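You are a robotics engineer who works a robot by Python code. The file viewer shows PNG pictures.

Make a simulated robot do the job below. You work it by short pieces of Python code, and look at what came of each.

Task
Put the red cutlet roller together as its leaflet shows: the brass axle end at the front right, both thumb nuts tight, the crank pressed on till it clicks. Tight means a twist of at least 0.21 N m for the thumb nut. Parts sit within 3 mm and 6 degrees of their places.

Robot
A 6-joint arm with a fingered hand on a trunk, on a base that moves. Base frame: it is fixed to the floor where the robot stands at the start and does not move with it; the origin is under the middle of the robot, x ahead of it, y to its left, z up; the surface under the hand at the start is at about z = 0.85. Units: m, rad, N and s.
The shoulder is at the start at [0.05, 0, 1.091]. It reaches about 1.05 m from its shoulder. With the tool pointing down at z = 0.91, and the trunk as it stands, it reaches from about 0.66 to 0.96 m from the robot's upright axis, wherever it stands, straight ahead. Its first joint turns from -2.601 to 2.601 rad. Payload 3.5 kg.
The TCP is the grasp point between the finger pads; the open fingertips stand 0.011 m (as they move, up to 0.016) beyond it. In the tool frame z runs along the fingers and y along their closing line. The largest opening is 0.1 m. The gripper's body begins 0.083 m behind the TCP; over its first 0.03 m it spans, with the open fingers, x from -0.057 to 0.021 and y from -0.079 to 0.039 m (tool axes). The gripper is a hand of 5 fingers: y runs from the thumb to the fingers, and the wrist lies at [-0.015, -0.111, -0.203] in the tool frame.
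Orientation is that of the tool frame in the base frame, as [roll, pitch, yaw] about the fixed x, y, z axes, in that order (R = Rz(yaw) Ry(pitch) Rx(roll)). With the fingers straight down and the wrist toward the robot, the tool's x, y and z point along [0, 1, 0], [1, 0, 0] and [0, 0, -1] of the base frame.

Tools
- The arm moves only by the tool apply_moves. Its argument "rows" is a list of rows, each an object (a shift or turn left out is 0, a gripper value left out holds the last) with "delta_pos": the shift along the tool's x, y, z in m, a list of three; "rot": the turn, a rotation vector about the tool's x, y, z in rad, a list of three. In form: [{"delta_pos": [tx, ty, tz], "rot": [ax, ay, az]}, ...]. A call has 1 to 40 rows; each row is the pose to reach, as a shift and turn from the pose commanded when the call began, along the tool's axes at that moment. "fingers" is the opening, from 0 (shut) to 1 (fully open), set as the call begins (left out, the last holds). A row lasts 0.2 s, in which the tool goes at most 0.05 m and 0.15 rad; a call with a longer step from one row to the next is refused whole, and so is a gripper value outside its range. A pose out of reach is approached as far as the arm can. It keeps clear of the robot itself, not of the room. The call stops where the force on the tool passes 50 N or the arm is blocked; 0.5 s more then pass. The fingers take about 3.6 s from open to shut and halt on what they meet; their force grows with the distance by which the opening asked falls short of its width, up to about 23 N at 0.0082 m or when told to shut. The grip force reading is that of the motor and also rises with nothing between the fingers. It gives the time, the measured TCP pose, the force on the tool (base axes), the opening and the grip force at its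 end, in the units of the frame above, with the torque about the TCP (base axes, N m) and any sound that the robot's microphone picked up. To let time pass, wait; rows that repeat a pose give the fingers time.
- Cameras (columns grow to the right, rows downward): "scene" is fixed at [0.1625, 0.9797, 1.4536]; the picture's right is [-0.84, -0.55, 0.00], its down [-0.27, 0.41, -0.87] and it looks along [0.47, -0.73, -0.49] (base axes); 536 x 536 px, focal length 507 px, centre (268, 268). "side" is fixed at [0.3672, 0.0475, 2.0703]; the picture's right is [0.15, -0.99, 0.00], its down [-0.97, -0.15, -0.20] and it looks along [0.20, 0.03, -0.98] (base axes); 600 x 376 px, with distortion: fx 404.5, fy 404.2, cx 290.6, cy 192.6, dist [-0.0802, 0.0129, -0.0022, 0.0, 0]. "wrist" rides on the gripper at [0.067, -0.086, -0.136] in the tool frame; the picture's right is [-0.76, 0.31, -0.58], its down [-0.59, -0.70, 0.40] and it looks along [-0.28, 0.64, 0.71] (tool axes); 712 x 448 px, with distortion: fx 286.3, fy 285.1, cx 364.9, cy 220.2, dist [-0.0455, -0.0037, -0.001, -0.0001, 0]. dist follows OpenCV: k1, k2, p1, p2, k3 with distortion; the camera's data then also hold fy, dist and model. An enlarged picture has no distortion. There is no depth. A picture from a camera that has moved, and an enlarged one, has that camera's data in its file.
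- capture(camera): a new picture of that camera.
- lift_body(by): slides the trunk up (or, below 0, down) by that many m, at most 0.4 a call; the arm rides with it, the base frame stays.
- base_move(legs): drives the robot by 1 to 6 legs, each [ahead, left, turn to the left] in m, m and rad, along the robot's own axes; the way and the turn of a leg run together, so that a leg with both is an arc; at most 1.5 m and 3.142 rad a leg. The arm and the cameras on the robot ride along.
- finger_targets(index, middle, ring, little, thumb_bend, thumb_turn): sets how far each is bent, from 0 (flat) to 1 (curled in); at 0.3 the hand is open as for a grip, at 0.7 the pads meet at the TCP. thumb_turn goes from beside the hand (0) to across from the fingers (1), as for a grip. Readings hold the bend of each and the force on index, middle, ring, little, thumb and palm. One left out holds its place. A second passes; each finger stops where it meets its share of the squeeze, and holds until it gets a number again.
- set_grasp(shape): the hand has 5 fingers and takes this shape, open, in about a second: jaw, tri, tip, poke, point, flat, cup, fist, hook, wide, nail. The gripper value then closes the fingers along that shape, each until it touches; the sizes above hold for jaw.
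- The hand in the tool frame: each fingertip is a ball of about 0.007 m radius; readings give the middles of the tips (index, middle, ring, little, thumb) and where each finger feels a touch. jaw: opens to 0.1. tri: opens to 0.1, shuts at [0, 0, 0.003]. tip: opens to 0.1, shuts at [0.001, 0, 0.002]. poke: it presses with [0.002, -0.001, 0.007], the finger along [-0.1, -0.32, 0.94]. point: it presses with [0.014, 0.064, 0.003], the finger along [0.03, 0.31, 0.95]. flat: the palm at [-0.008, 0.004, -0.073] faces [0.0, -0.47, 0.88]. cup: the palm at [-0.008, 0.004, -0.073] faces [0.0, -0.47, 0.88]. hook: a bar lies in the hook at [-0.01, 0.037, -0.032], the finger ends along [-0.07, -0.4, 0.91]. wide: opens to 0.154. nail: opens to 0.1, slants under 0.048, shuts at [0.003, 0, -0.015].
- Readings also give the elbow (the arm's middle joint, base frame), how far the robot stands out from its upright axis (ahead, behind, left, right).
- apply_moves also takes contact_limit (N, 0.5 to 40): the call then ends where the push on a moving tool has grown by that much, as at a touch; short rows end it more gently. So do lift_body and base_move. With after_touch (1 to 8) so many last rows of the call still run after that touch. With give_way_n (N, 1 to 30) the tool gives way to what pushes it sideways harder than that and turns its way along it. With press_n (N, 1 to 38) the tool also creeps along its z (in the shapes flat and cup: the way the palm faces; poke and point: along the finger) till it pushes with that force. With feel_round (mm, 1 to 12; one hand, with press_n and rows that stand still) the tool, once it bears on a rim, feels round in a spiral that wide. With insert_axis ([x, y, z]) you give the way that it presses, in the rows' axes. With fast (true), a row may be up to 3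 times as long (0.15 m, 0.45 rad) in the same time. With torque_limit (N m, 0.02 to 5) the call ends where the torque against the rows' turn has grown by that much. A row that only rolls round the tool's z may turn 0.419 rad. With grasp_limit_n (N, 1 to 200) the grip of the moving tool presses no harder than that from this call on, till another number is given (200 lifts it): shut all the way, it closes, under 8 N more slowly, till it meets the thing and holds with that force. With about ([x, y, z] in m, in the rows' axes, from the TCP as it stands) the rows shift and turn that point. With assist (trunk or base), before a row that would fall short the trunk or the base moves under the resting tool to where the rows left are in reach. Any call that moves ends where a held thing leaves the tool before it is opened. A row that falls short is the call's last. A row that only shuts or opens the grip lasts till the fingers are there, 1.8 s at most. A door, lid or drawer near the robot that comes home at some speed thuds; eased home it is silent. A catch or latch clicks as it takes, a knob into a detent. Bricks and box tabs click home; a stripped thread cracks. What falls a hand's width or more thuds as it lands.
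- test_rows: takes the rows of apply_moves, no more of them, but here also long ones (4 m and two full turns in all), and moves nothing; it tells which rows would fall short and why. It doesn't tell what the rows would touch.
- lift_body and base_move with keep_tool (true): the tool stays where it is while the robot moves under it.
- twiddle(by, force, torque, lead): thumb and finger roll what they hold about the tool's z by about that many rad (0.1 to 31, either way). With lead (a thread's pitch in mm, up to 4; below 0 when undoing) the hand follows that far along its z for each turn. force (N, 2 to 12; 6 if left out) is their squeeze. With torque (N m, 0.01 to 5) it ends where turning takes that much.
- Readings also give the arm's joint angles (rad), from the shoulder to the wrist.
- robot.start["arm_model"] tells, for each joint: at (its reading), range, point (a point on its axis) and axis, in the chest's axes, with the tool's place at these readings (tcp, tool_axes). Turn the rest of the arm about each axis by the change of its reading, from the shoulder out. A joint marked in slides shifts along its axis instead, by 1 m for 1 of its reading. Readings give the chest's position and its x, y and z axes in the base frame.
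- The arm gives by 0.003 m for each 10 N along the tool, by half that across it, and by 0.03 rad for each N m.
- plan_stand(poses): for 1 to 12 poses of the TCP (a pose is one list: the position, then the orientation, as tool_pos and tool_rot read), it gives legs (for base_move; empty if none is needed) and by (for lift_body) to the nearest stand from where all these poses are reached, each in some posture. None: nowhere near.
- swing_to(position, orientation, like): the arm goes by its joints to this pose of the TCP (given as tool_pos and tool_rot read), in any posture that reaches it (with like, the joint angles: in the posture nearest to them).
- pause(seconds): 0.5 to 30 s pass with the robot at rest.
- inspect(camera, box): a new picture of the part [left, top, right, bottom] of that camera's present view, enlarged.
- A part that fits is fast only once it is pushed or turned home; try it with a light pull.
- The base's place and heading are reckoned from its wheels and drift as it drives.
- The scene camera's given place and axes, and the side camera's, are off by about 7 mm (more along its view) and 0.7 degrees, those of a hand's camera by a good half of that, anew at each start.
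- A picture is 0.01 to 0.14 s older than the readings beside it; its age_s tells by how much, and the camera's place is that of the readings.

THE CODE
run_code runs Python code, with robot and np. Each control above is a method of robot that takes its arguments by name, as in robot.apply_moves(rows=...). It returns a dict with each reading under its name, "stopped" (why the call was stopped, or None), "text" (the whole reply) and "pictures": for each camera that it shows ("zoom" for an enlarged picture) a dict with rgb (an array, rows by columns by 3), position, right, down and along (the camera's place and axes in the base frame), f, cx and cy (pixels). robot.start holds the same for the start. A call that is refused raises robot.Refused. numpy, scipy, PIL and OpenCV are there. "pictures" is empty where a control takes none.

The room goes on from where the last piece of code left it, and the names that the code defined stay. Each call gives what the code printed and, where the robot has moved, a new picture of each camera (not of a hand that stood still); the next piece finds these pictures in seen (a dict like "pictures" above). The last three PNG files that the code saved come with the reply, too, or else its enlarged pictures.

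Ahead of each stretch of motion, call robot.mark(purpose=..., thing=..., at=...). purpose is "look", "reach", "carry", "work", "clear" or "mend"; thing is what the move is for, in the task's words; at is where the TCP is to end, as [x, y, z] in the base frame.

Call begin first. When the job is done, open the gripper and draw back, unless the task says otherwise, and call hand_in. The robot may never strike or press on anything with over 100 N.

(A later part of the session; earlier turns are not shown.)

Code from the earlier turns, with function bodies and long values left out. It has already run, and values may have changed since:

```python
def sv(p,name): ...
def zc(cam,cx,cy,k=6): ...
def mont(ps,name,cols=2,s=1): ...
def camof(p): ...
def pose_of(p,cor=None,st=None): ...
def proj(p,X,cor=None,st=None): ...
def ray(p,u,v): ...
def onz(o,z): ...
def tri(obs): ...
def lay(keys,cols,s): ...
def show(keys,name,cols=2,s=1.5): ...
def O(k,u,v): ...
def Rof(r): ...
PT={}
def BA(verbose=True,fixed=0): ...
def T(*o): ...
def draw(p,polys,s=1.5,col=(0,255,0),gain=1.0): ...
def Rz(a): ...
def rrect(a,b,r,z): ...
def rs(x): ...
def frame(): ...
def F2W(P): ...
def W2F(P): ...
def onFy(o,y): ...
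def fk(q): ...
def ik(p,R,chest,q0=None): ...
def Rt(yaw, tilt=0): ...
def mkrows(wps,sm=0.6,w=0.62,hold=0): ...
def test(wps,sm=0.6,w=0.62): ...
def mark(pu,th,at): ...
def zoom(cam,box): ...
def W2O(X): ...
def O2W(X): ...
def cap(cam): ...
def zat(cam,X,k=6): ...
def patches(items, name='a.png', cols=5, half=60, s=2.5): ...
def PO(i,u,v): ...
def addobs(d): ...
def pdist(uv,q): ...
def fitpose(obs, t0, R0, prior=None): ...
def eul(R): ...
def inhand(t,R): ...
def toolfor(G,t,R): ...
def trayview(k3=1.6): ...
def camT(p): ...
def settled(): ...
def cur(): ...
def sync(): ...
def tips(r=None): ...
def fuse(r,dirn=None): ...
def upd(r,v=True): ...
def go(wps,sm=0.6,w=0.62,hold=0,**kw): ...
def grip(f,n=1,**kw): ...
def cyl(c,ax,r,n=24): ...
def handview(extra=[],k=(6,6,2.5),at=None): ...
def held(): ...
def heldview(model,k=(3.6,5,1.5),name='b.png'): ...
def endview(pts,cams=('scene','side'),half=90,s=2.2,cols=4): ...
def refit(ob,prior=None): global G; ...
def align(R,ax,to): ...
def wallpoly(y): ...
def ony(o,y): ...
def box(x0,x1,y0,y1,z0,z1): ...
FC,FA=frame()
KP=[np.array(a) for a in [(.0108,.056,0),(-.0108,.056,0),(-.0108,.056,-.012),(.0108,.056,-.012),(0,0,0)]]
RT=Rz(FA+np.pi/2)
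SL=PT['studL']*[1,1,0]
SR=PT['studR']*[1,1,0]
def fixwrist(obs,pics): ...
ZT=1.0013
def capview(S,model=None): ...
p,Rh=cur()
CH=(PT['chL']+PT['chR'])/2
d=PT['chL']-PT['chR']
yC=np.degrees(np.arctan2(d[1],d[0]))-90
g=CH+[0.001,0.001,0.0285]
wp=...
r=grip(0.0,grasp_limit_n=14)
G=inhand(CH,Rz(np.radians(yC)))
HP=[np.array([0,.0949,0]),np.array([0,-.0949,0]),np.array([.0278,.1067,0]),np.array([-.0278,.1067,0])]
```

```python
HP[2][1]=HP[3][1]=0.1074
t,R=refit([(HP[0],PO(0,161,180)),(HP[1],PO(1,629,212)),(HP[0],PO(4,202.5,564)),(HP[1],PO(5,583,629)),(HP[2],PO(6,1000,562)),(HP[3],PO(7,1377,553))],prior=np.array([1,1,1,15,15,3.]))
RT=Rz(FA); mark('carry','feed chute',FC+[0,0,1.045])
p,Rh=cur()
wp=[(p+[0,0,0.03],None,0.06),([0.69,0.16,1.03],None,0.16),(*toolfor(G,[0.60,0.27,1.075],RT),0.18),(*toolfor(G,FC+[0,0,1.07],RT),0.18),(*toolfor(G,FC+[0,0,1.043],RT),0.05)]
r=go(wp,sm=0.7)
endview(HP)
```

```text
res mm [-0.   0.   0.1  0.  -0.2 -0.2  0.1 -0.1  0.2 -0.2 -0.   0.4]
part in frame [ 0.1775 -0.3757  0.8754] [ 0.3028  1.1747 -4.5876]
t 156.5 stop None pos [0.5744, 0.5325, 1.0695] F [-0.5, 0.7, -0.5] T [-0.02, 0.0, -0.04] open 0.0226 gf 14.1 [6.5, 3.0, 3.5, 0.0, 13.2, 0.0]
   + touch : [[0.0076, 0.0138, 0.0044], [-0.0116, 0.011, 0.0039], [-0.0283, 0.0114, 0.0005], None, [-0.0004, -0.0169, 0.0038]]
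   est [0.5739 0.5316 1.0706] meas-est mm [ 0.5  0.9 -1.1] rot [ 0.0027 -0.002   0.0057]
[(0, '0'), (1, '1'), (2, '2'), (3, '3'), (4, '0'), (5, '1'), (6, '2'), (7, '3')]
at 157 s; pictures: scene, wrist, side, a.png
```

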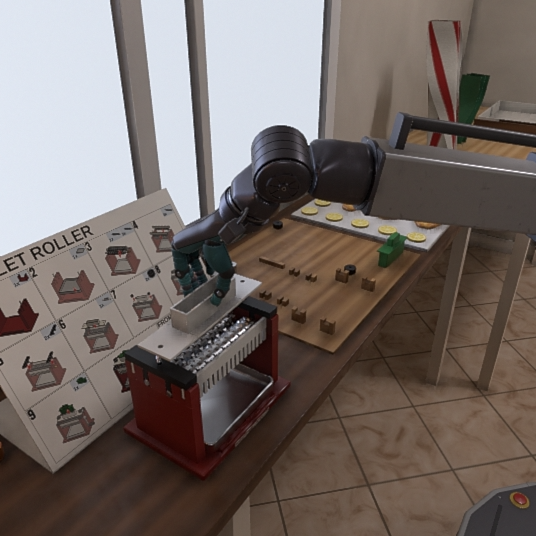

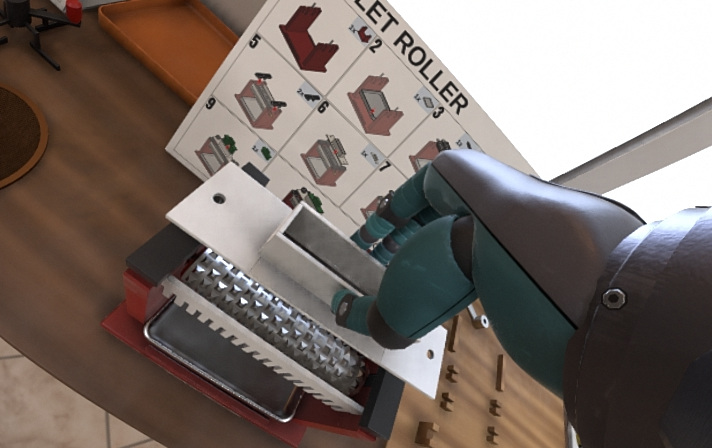

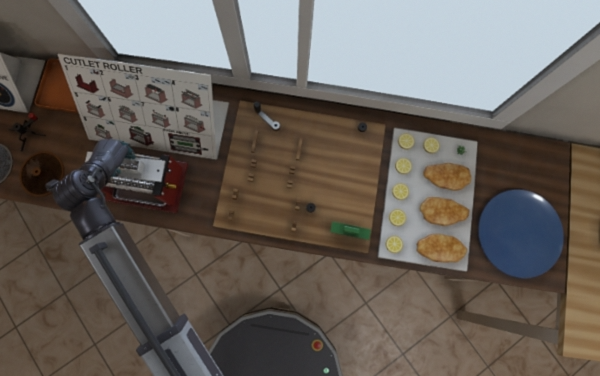

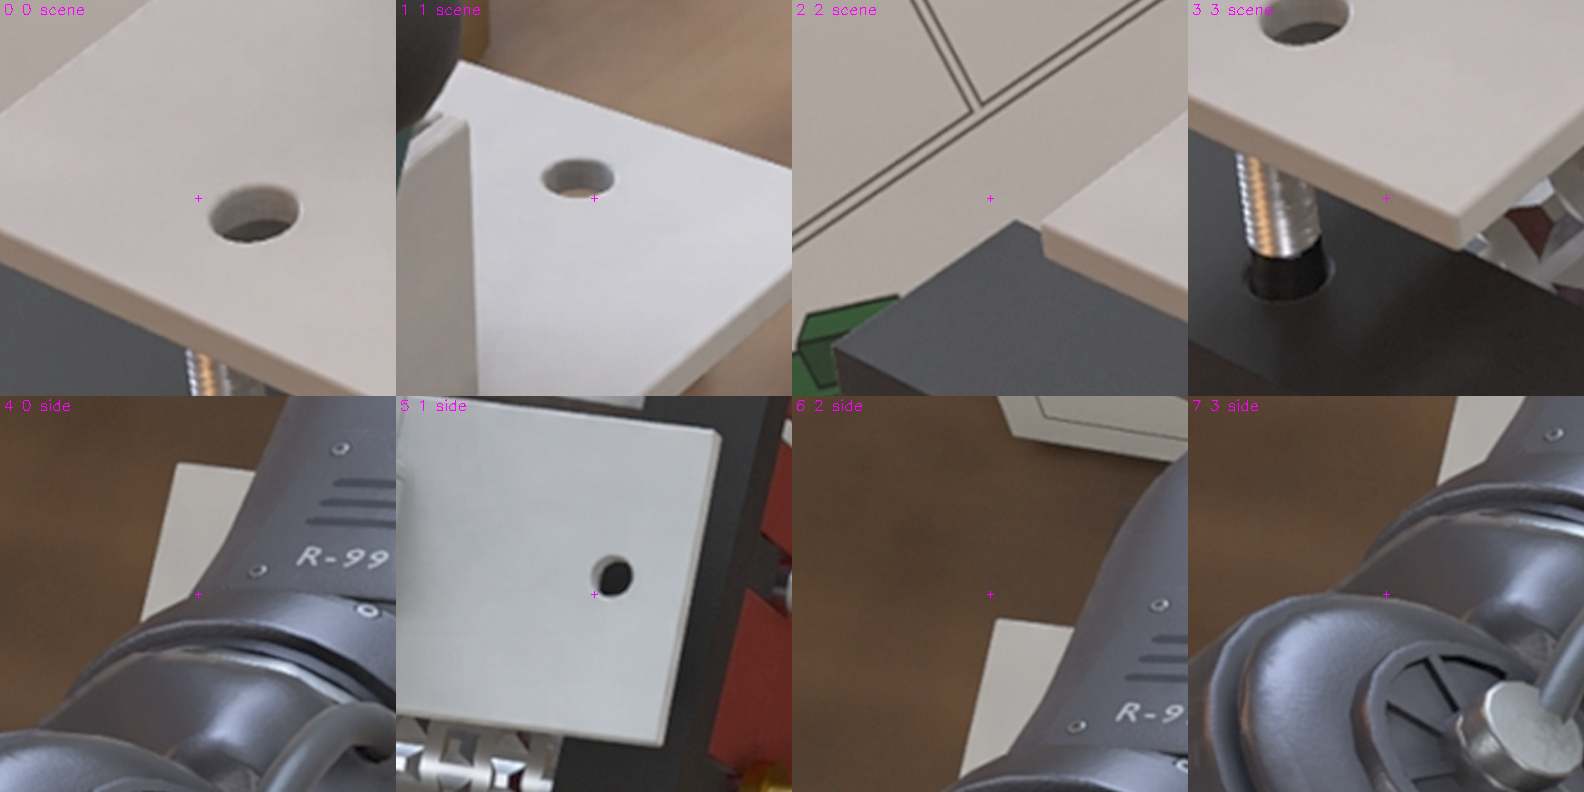

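```python
t,R=refit([(HP[0],PO(0,254,212)),(HP[1],PO(1,578,177.5)),(HP[2],PO(2,1042,226)),(HP[3],PO(3,1457,217)),(HP[1],PO(5,611.5,576)),(HP[2],PO(6,996,619)),((.0278,-.1074,0),PO(5,714,429)),((-.0278,-.1074,0),PO(5,657,741))])
r=go([(*toolfor(G,FC+[0,0,1.039],RT),0.012)],sm=0.2,w=0.1)
endview(HP)
```

```text
res mm [ 0.   0.3  0.   0.1 -0.1 -0.4  0.1 -0.1  0.3 -0.1  0.1  0.1 -0.1  0.1 -0.4 -0.2]
part in frame [ 0.0002 -0.0024  1.0417] [-0.5739 -0.9027  2.2122]
t 157.7 stop None pos [0.5747, 0.5331, 1.0687] F [0.1, -0.3, -0.1] T [0.01, 0.04, -0.04] open 0.023 gf 14.1 [7.1, 2.9, 3.2, 0.0, 13.1, 0.1]
   + touch : [[0.0068, 0.0143, 0.0039], [-0.0109, 0.0122, 0.0042], [-0.027, 0.0108, -0.0006], None, [-0.0006, -0.017, 0.0025]]
   est [0.5743 0.5335 1.068 ] meas-est mm [ 0.4 -0.4  0.7] rot [ 0.0002  0.0023 -0.0037]
[(0, '0'), (1, '1'), (2, '2'), (3, '3'), (4, '0'), (5, '1'), (6, '2'), (7, '3')]
at 158 s; pictures: scene, wrist, side, a.png
```

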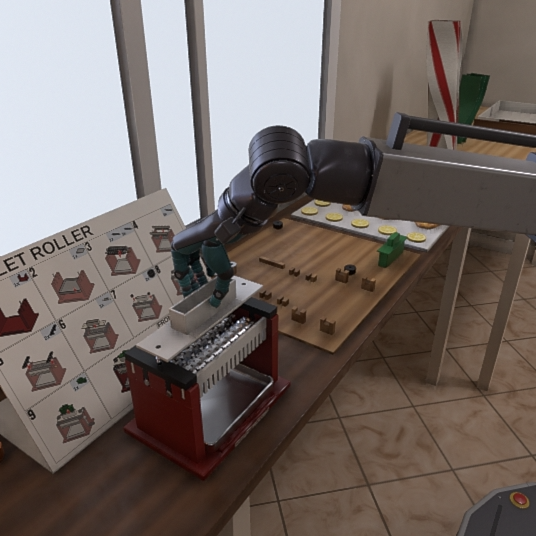

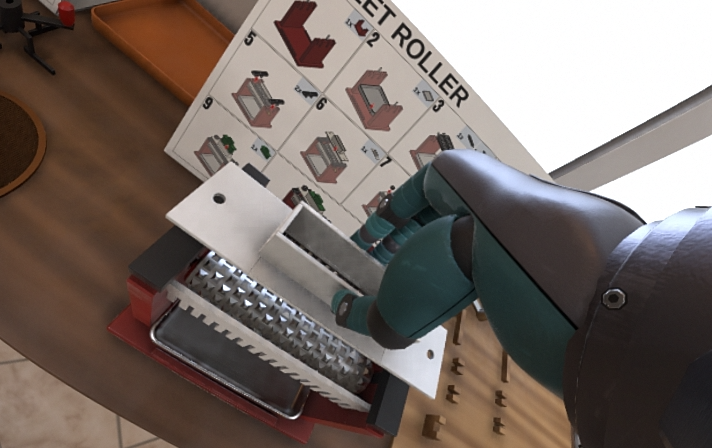

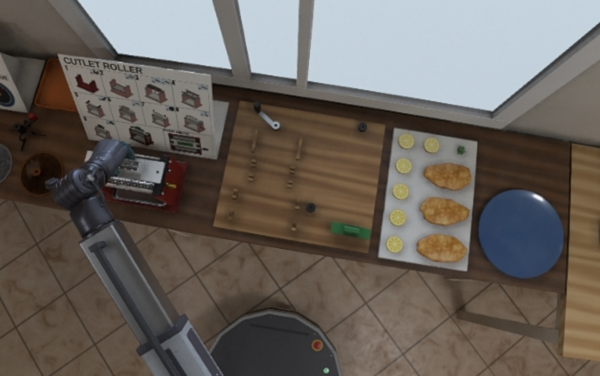

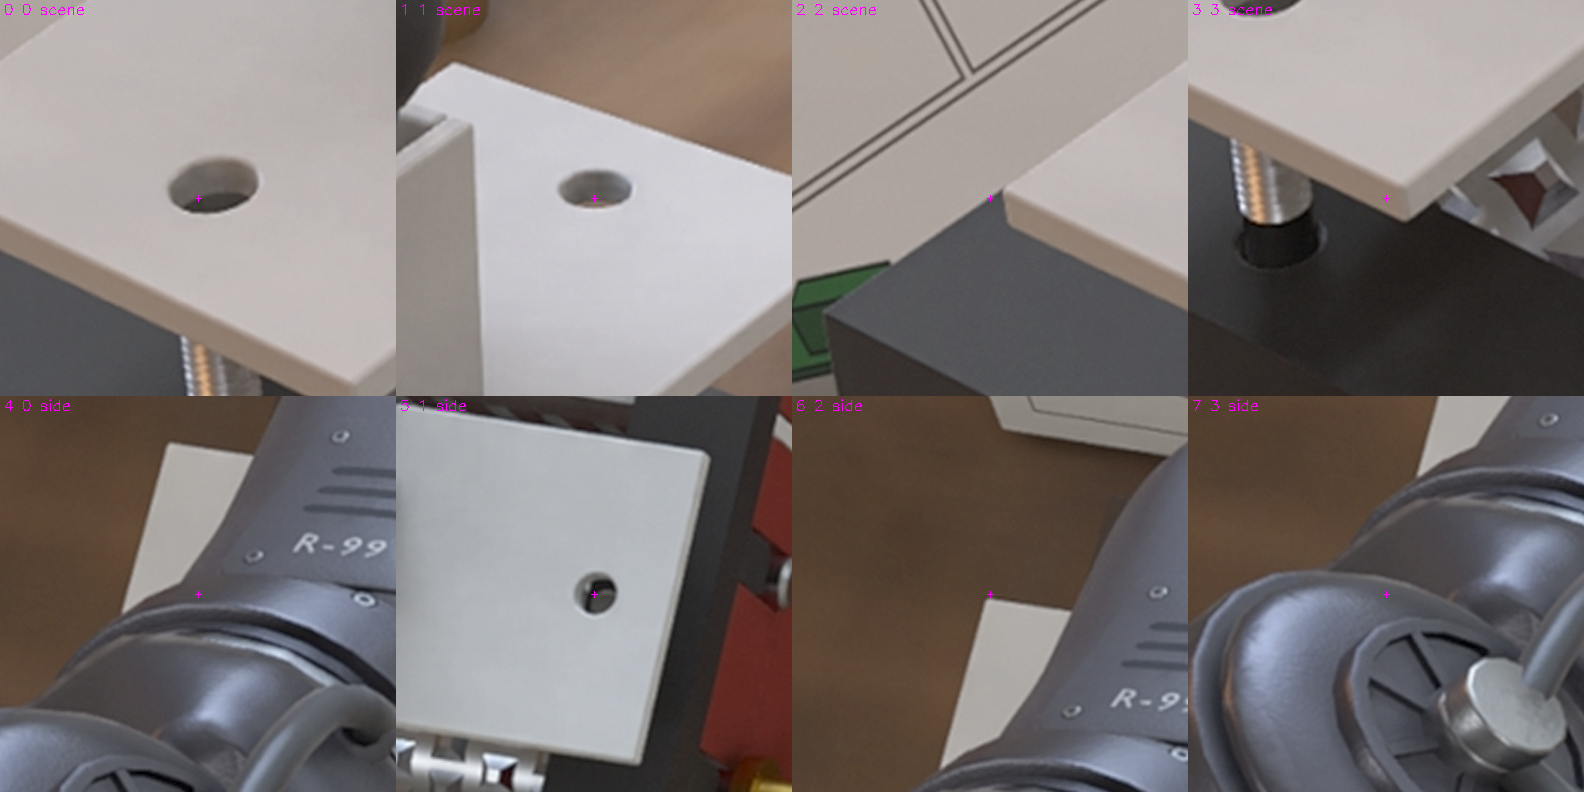

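```python
t,R=refit([(HP[0],PO(0,213,184)),(HP[1],PO(1,595,189)),(HP[2],PO(2,1004,190)),(HP[3],PO(3,1403,189)),(HP[1],PO(5,595.5,593)),(HP[2],PO(6,986,598)),((.0278,-.1074,0),PO(5,703,450)),((-.0278,-.1074,0),PO(5,633,760))])
r=go([(*toolfor(G,FC+[0,0,1.038],RT),0.008),(*toolfor(G,FC+[0,0,1.031],RT),0.01),(*toolfor(G,FC+[0,0,1.02],RT),0.025),(*toolfor(G,FC+[0,0,1.0155],RT),0.012)],sm=0.1,w=0.05,contact_limit=4)
print(W2F(held()[0])); endview(HP)
```

```text
res mm [-0.1  0.3  0.1  0.1 -0.1 -0.3  0.1 -0.1  0.2 -0.   0.1  0.1 -0.2  0.1 -0.1 -0.2]
part in frame [-0.0005 -0.0007  1.04  ] [ 0.2016 -0.3778  0.4445]
t 159.3 stop stopped in row 6: the force on the tool changed by as much as was asked; the commanded pose now lies on the row's line, as far along as the tool got pos [0.5774, 0.5347, 1.0643] F [0.0, 0.1, 1.7] T [0.02, -0.02, 0.04] open 0.0242 gf 14.7 [7.2, 3.3, 3.0, 0.0, 13.5, 0.0]
   + touch : [[0.006, 0.0137, 0.0039], [-0.0112, 0.0123, 0.004], [-0.0272, 0.0108, 0.0002], None, [-0.0003, -0.0173, 0.0015]]
   est [0.5754 0.5344 1.0643] meas-est mm [2.  0.3 0. ] rot [ 0.0006  0.0011 -0.0029]
[0.0004 0.0001 1.0363]
[(0, '0'), (1, '1'), (2, '2'), (3, '3'), (4, '0'), (5, '1'), (6, '2'), (7, '3')]
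at 159 s; pictures: scene, wrist, side, a.png
```

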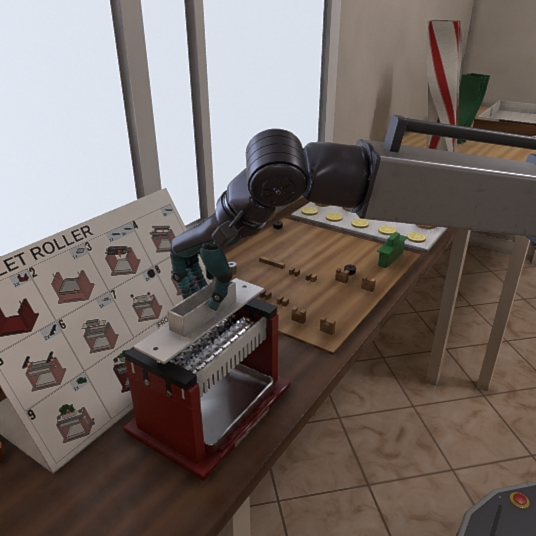

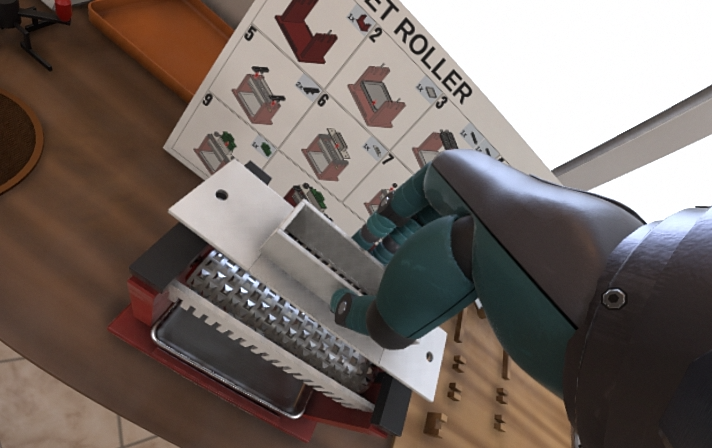

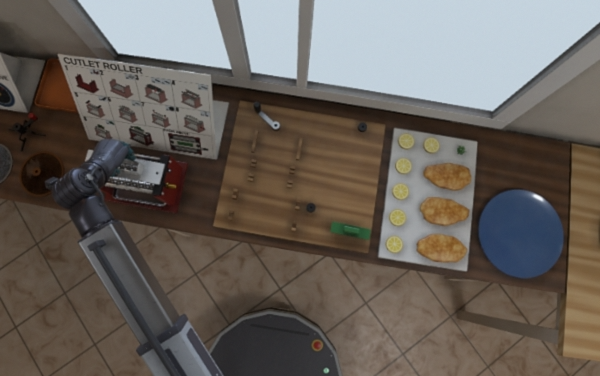

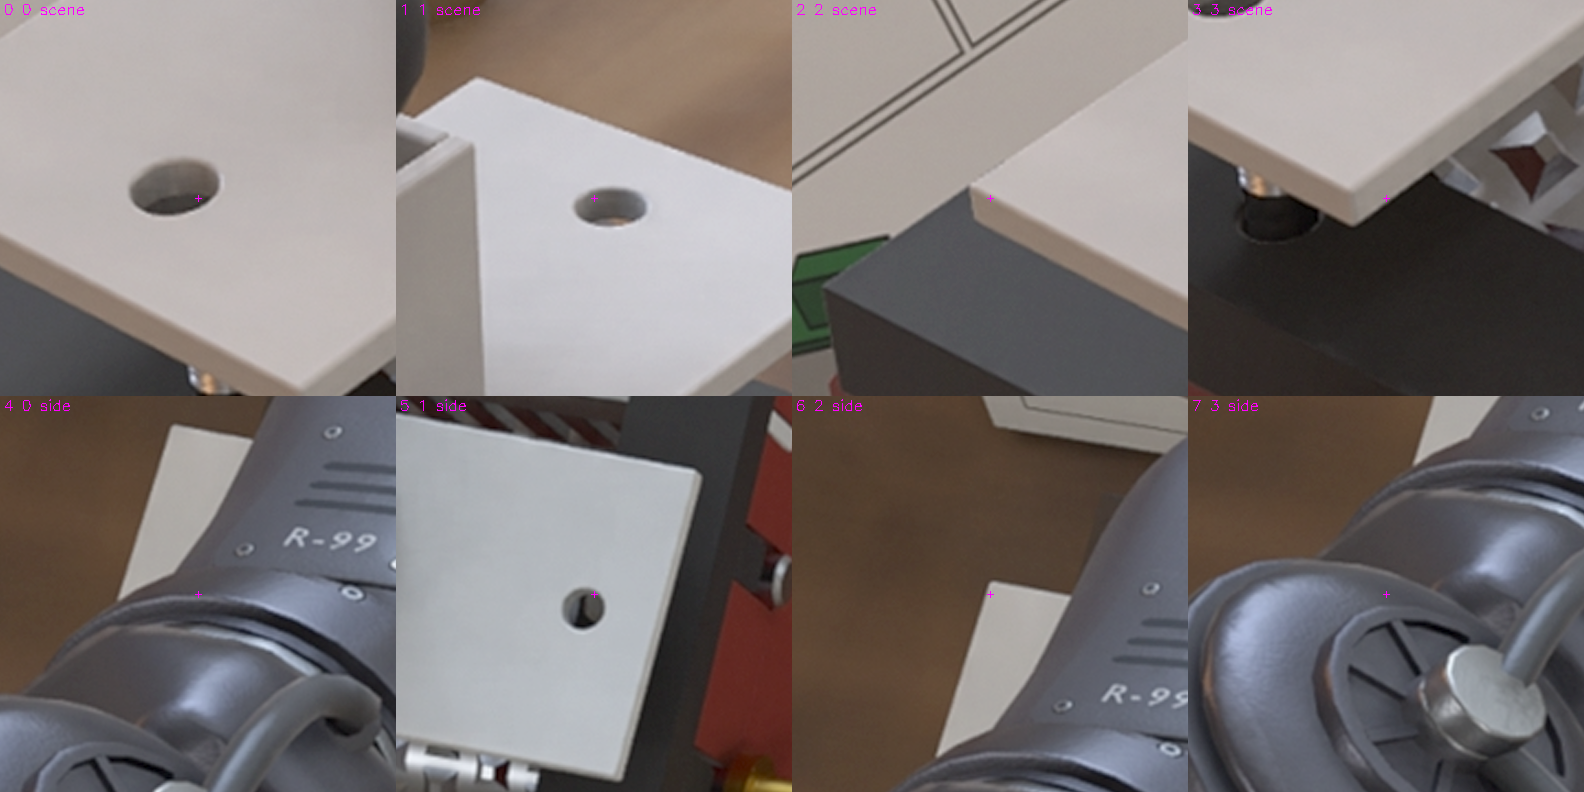

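```python
t,R=refit([(HP[0],PO(0,175,187)),(HP[1],PO(1,610.5,207)),(HP[2],PO(2,970,184)),(HP[3],PO(3,1352,193)),(HP[1],PO(5,583,608)),(HP[2],PO(6,990,580)),((.0278,-.1074,0),PO(5,694,468)),((-.0278,-.1074,0),PO(5,616,776))])
r=go([(*toolfor(G,FC+[0,0,t[2]+0.0004],RT),0.008)],sm=0.1,w=0.06)
print(W2F(held()[0])); endview(HP)
```

```text
res mm [-0.1  0.2  0.  -0.  -0.1 -0.2  0.   0.   0.3 -0.  -0.   0.2  0.   0.1 -0.2 -0.2]
part in frame [-0.0001  0.0009  1.0369] [ 0.1135 -0.3909 -1.3856]
t 160.4 stop None pos [0.5761, 0.5327, 1.0635] F [-0.4, 0.4, -1.2] T [0.0, -0.02, -0.03] open 0.0235 gf 14.6 [6.5, 3.3, 2.7, 0.0, 12.6, 0.0]
   + touch : [[0.0061, 0.0142, 0.0035], [-0.0113, 0.0122, 0.0045], [-0.025, 0.0115, 0.0006], None, [0.0008, -0.0172, 0.0035]]
   est [0.5757 0.5334 1.0641] meas-est mm [ 0.4 -0.7 -0.6] rot [ 0.0005 -0.0047  0.0007]
[ 0.0001 -0.0002  1.0367]
[(0, '0'), (1, '1'), (2, '2'), (3, '3'), (4, '0'), (5, '1'), (6, '2'), (7, '3')]
at 160 s; pictures: scene, wrist, side, a.png
```

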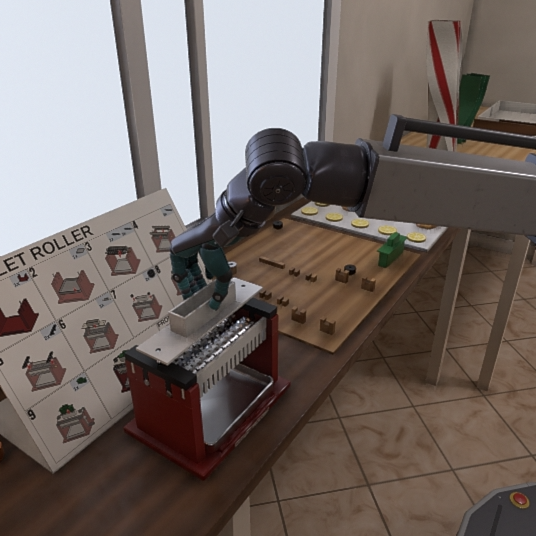

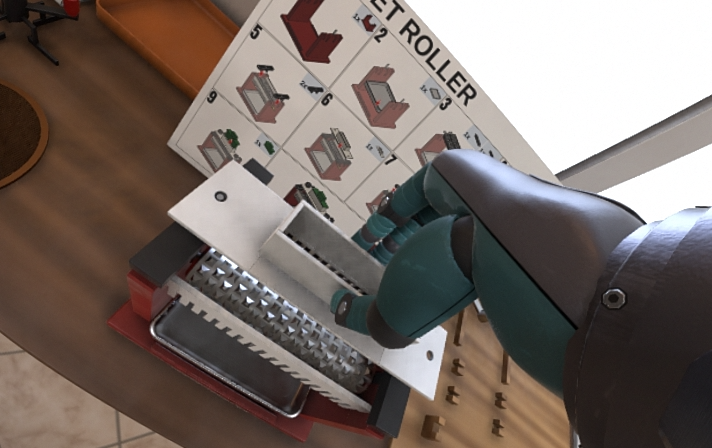

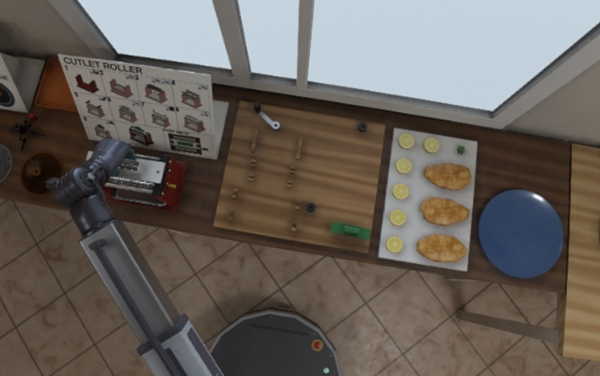

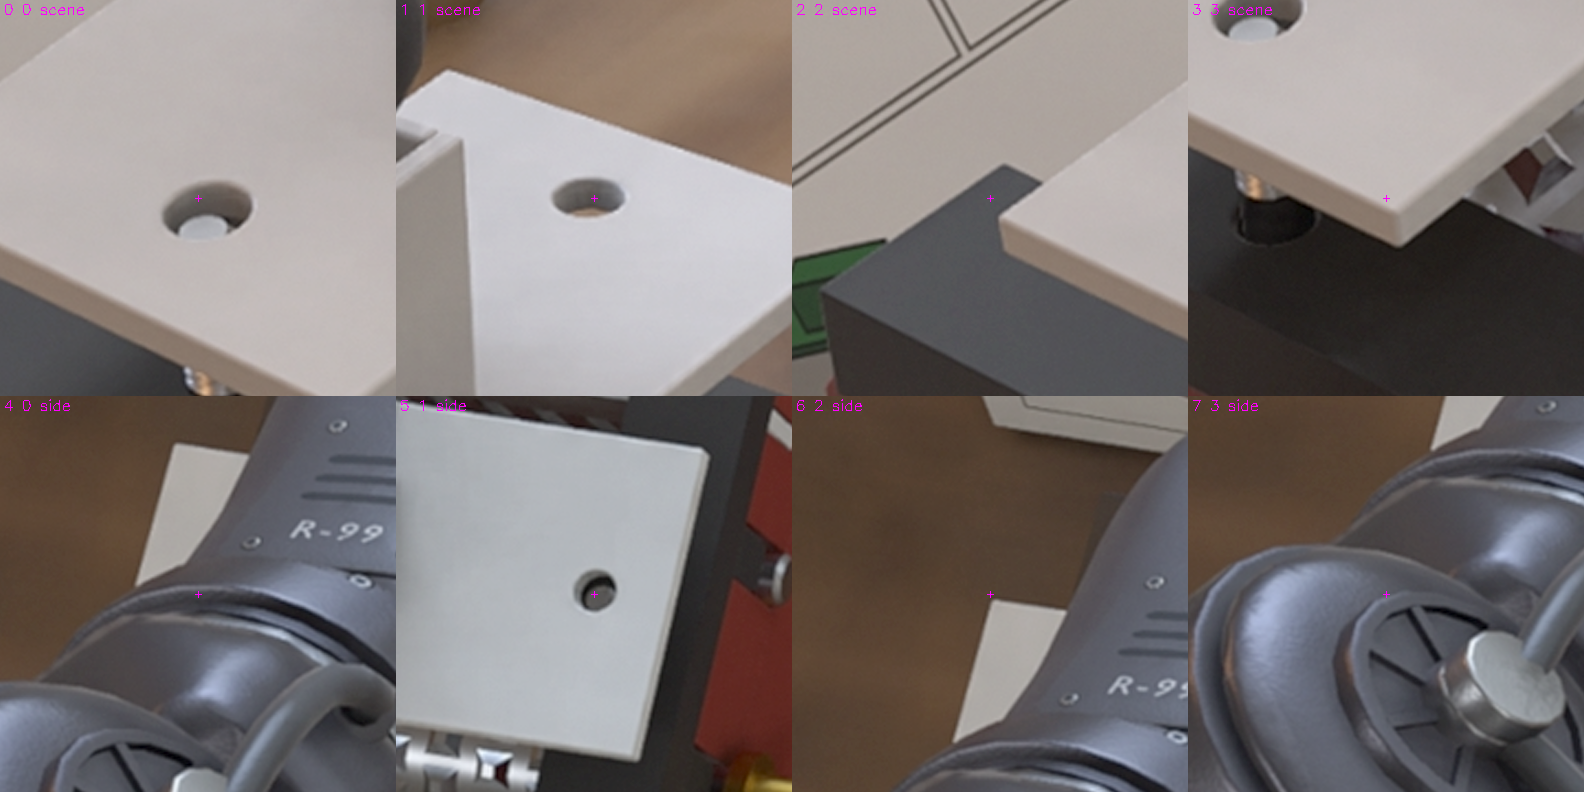

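```python
r=go([(*toolfor(G,FC+[0,0,1.031],Rz(FA-0.004)),0.012),(*toolfor(G,FC+[0,0,1.02],Rz(FA-0.004)),0.025),(*toolfor(G,FC+[0,0,1.016],Rz(FA-0.004)),0.012)],sm=0.1,w=0.05,contact_limit=5)
print(W2F(held()[0])); endview(HP)
```

```text
t 162.6 stop stopped in row 7: the force on the tool changed by as much as was asked; the commanded pose now lies on the row's line, as far along as the tool got pos [0.5758, 0.5344, 1.0448] F [-0.2, -0.3, -0.9] T [0.0, 0.0, 0.01] open 0.0235 gf 13.9 [6.6, 3.3, 2.8, 0.0, 12.7, 0.0]
   + touch : [[0.0061, 0.0143, 0.0039], [-0.0105, 0.0117, 0.0043], [-0.0256, 0.0116, -0.0001], None, [-0.0003, -0.0167, 0.0022]]
   est [0.5756 0.5337 1.0448] meas-est mm [0.2 0.7 0. ] rot [ 0.0005 -0.0047 -0.0033]
[0.     0.0001 1.0174]
[(0, '0'), (1, '1'), (2, '2'), (3, '3'), (4, '0'), (5, '1'), (6, '2'), (7, '3')]
at 163 s; pictures: scene, wrist, side, a.png
```

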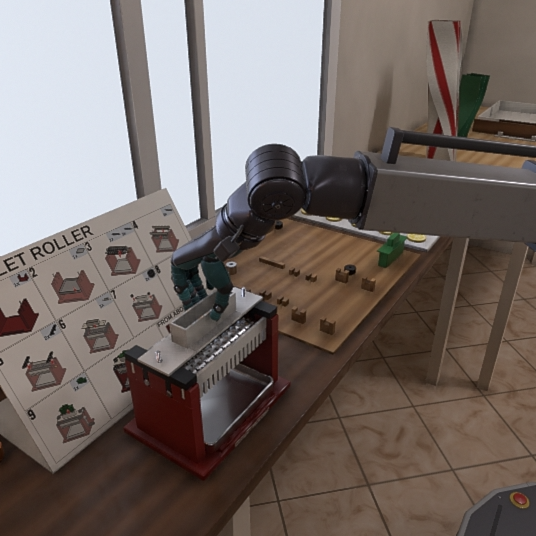

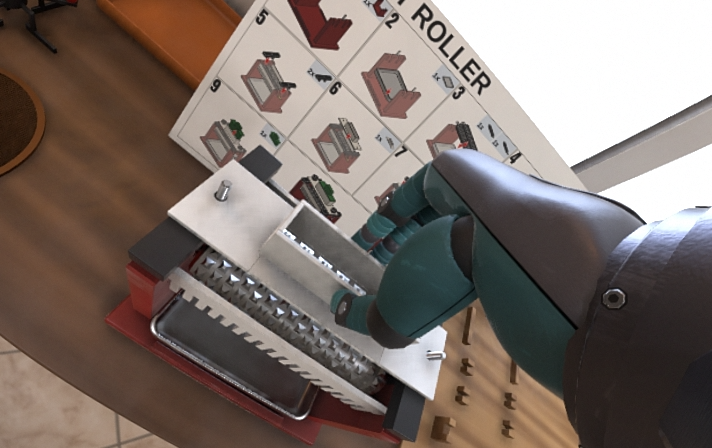

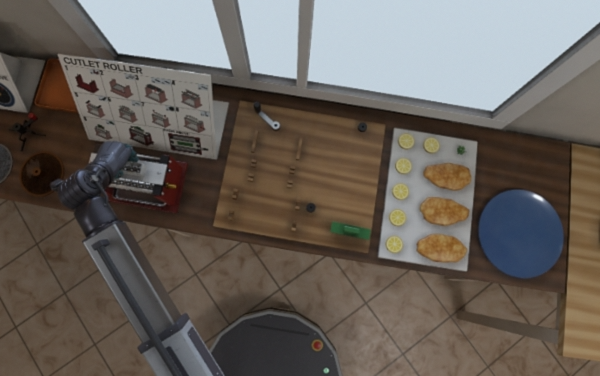

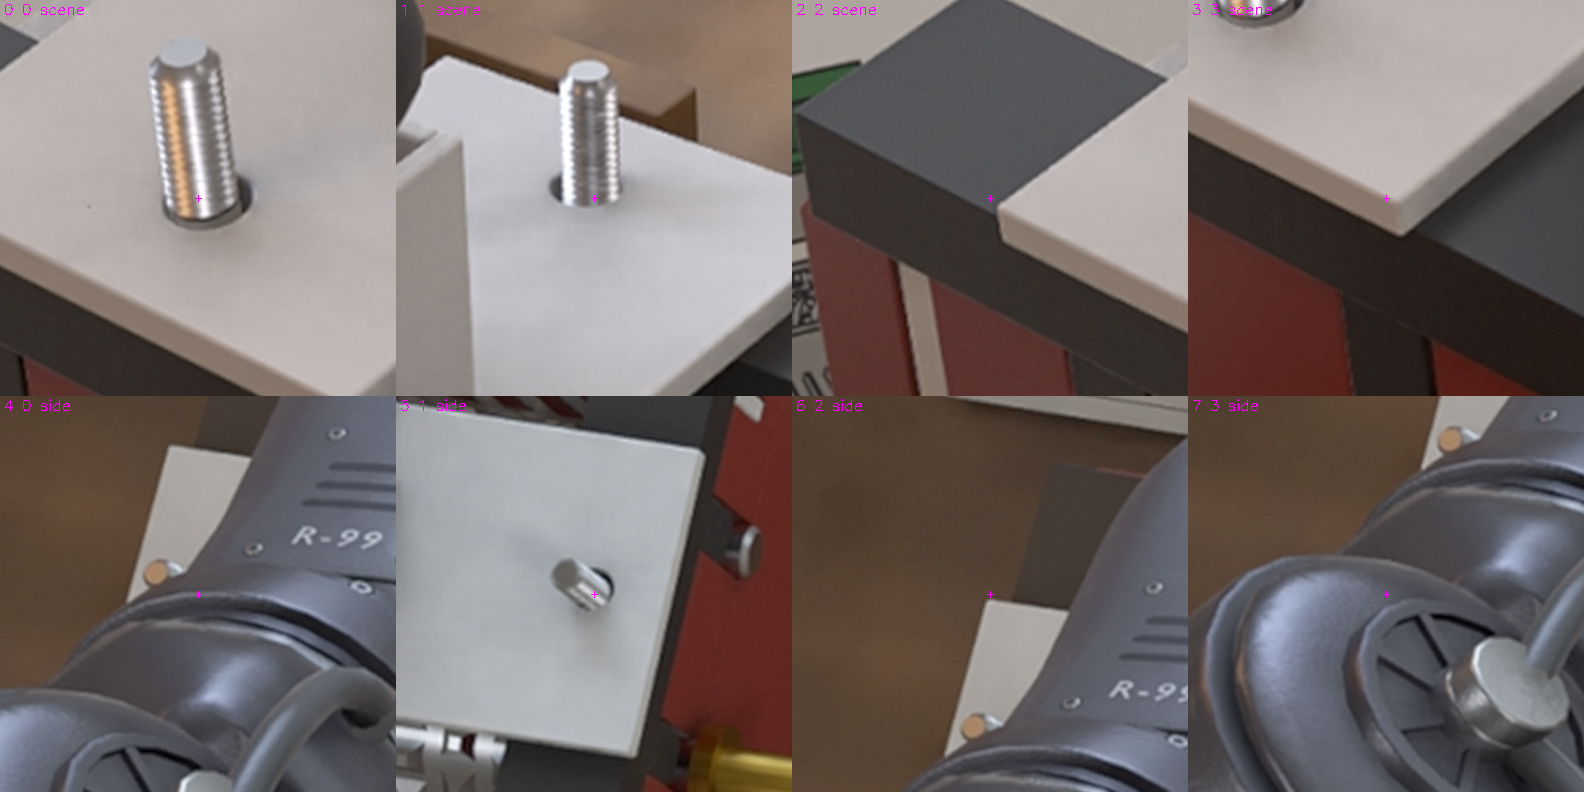

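```python
p,Rh=cur(); mark('clear','feed chute',p+[0,-0.02,0.06])
r=grip(0.40)
r=go([(p+[0,0,0.03],None,0.09),(p+[0,-0.03,0.06],None,0.15)],sm=0.4)
mark('reach','near thumb nut',PT['nutN'])
r=upd(robot.set_grasp(shape='tip')); print(r['text'])
handview(k=(4,5,1.5))
```

```text
t 164.1 stop None pos [0.5765, 0.5325, 1.046] F [-0.7, -0.1, -0.5] T [0.0, -0.03, -0.01] open 0.0396 gf 0.1 [0.1, 0.0, 0.1, 0.1, 0.0, 0.0]
   + mean force : [0.09, -0.02, -0.23]
   est [0.5757 0.5335 1.0454] meas-est mm [ 0.8 -1.   0.6] rot [ 0.0004 -0.004  -0.0028]
t 165.6 stop None pos [0.5756, 0.5028, 1.1068] F [-0.3, 0.2, 0.4] T [0.0, 0.01, 0.0] open 0.0396 gf 0.0 [0.1, 0.0, 0.0, 0.1, 0.1, 0.1]
   est [0.5756 0.5036 1.1055] meas-est mm [-0.  -0.8  1.3] rot [ 0.0004 -0.0014 -0.0024]
t 166.5 stop None pos [0.5756, 0.5026, 1.1069] F [0.2, 0.0, -0.5] T [0.02, 0.01, -0.01] open 0.0978 gf 0.0 [0.1, 0.0, 0.0, 0.1, 0.1, 0.0]
time_s: 166.5
tool_pos: [0.5756, 0.5026, 1.1069]
tool_rot: [-3.132, 0.004, 1.646]
force: [0.2, 0.0, -0.5]
wrist_torque: [0.02, 0.01, -0.01]
opening: 0.0978
grasp_force: 0.0
shape: tip
bend: [0.31, 0.88, 0.92, 0.92, 0.31, 0.99]
finger forces: [0.1, 0.0, 0.0, 0.1, 0.1, 0.0]
fingertips: [[0.001, 0.0546, 0.0002], [-0.0085, -0.0107, -0.027], [-0.0243, -0.0163, -0.0381], [-0.0344, -0.0149, -0.0429], [-0.0002, -0.0571, 0.0033]]
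joint angles: [-0.679, 1.805, 0.0, 0.208, -0.36, -1.278, 0.613]
elbow: [0.3927, 0.4174, 1.2846]
trunk travel left (down, up): [-0.645, 0.065]
robot x, y, heading: [-0.1029, 0.0588, -0.002]
stands out: [0.742, 0.332, 0.522, 0.32]
chest position: [-0.104, 0.0619, 1.1508]
chest axes: [[1.0, -0.0012, 0.0007], [0.0012, 1.0, -0.0016], [-0.0007, 0.0016, 1.0]]
at 167 s; pictures: scene, wrist, side, b.png
```

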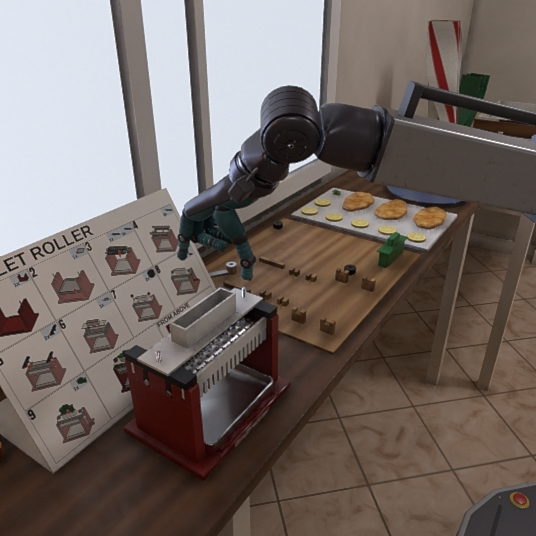

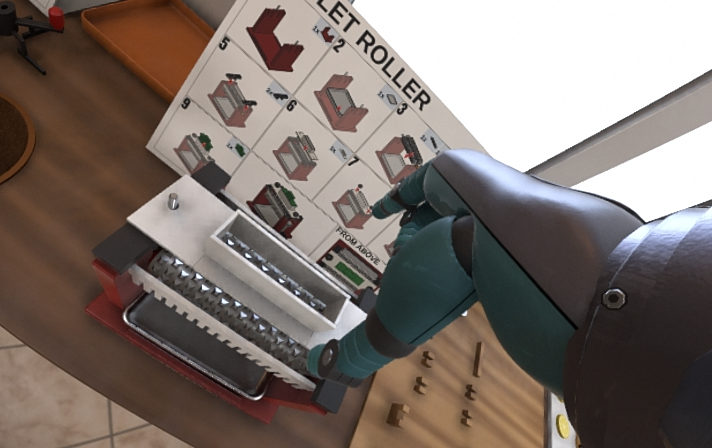

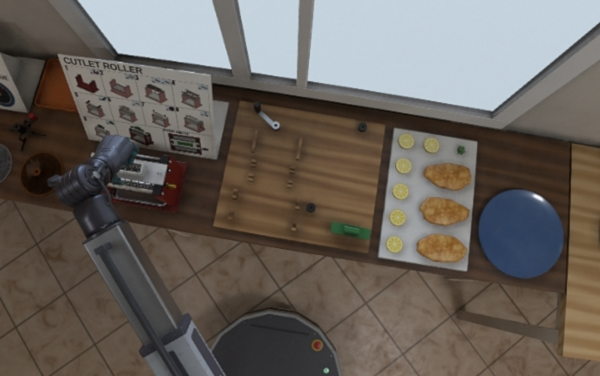

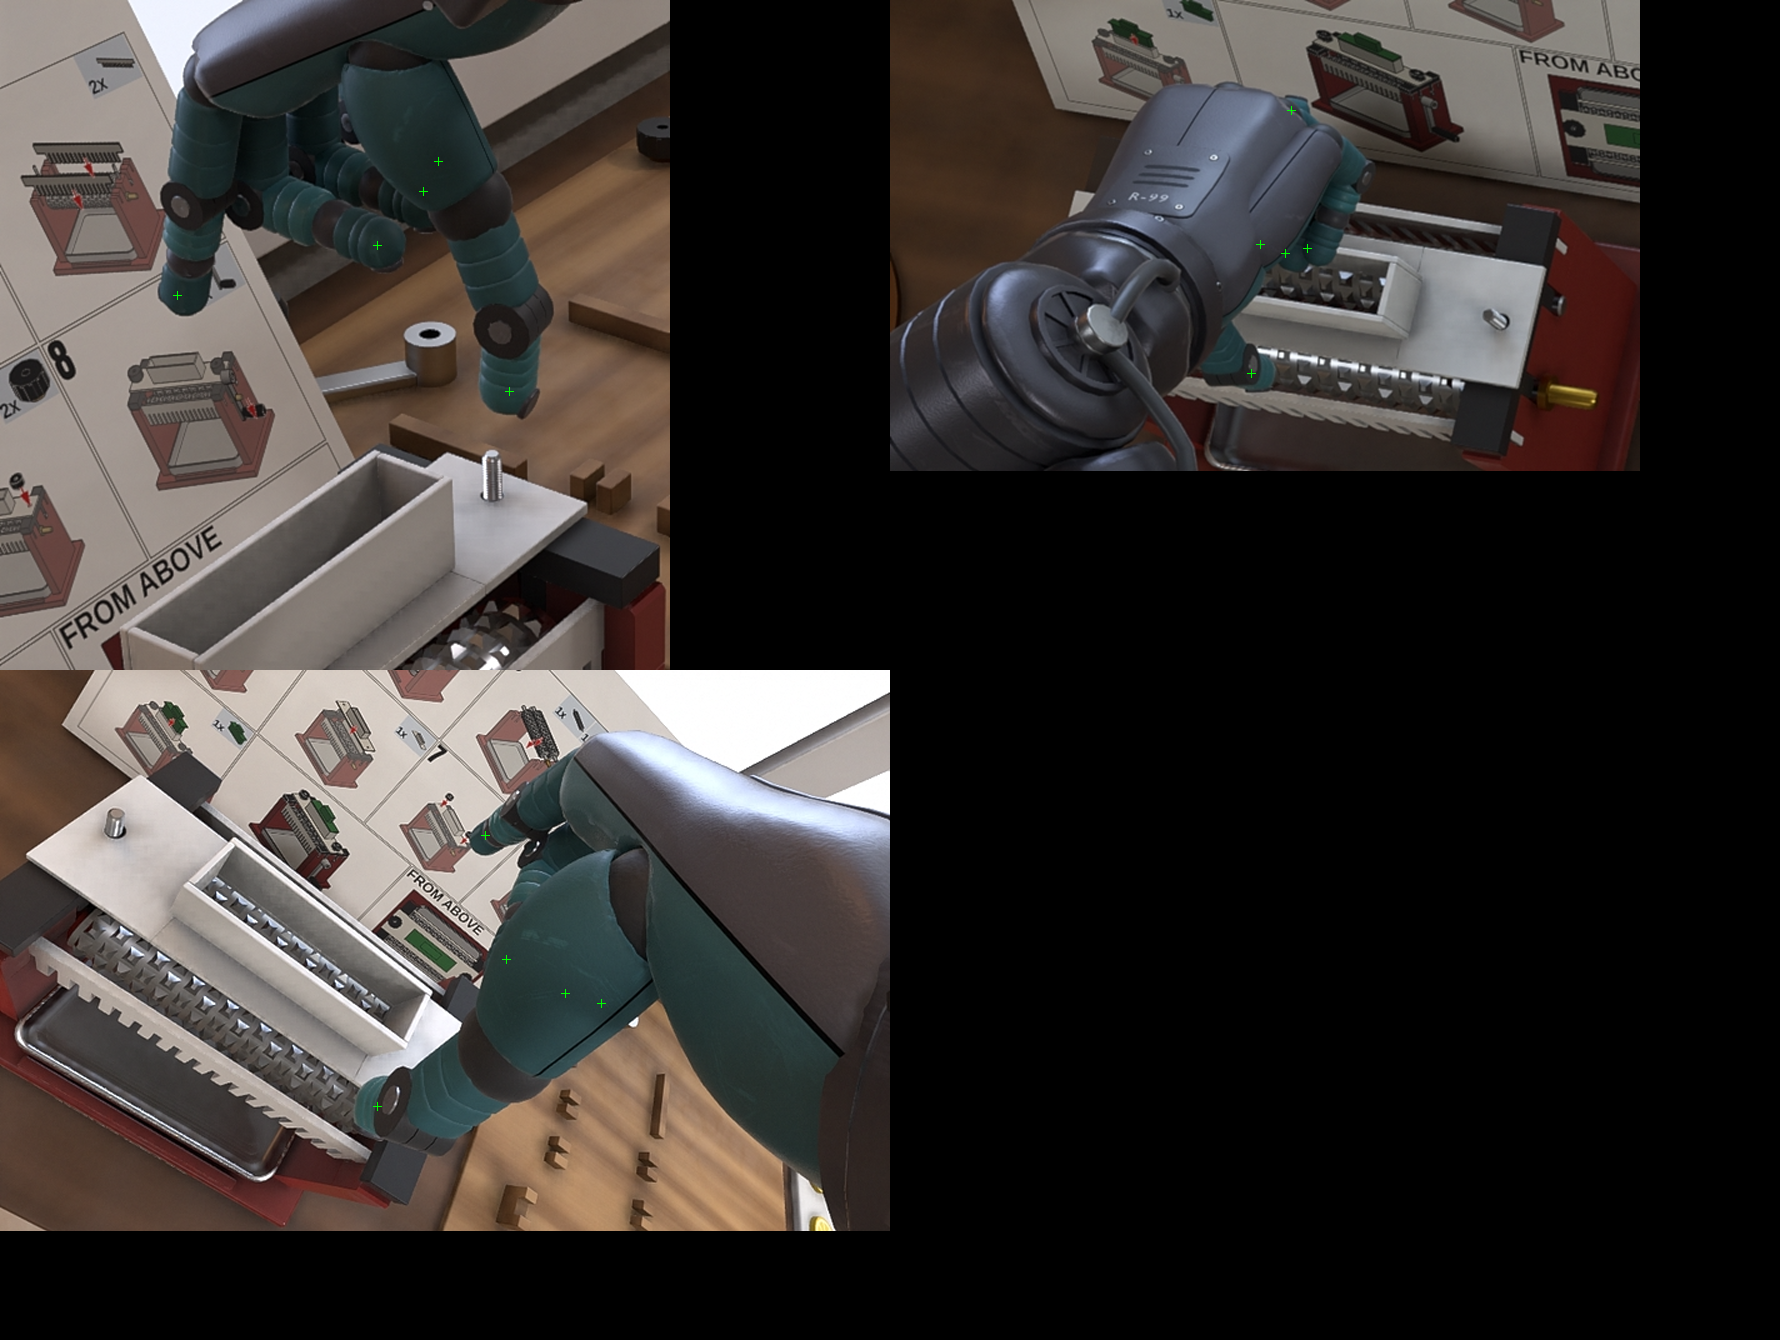

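```python
NUT=[cyl([0,0,0],[0,0,1],.0142),cyl([0,0,0],[0,0,1],.003),cyl([0,0,-.014],[0,0,1],.0142),cyl([0,0,-.019],[0,0,1],.007)]
g=PT['nutN']+[0.001,-0.0008,-0.004]; print(PT['nutN'],PT['nutF'])
mark('reach','near thumb nut',g)
wp=[([0.575,0.33,1.09],Rt(2,0)),(g+[0,0,0.085],Rt(0,0)),(g+[0,0,0.03],None,0.12),(g+[0,0,0.018],None,0.06)]
r=go(wp,fingers=0.38); print(r['fingertips'])
handview([m+PT['nutN'] for m in NUT],k=(7,7,3))
```

```text
[0.5703 0.0215 0.8768] [ 0.8452 -0.0998  0.8769]
t 171.4 stop None pos [0.57, 0.0201, 0.8912] F [-0.1, -0.4, 0.7] T [0.01, 0.02, 0.01] open 0.0347 gf 0.1 [0.0, 0.0, 0.0, 0.1, 0.0, 0.1]
   est [0.5711 0.0206 0.8909] meas-est mm [-1.1 -0.5  0.3] rot [-0.0006  0.002  -0.0012]
[[0.0004, 0.0264, 0.0032], [-0.009, -0.0117, -0.0318], [-0.0235, -0.0174, -0.0411], [-0.034, -0.0167, -0.049], [0.0007, -0.0267, 0.0033]]
at 171 s; pictures: scene, wrist, side, b.png
```

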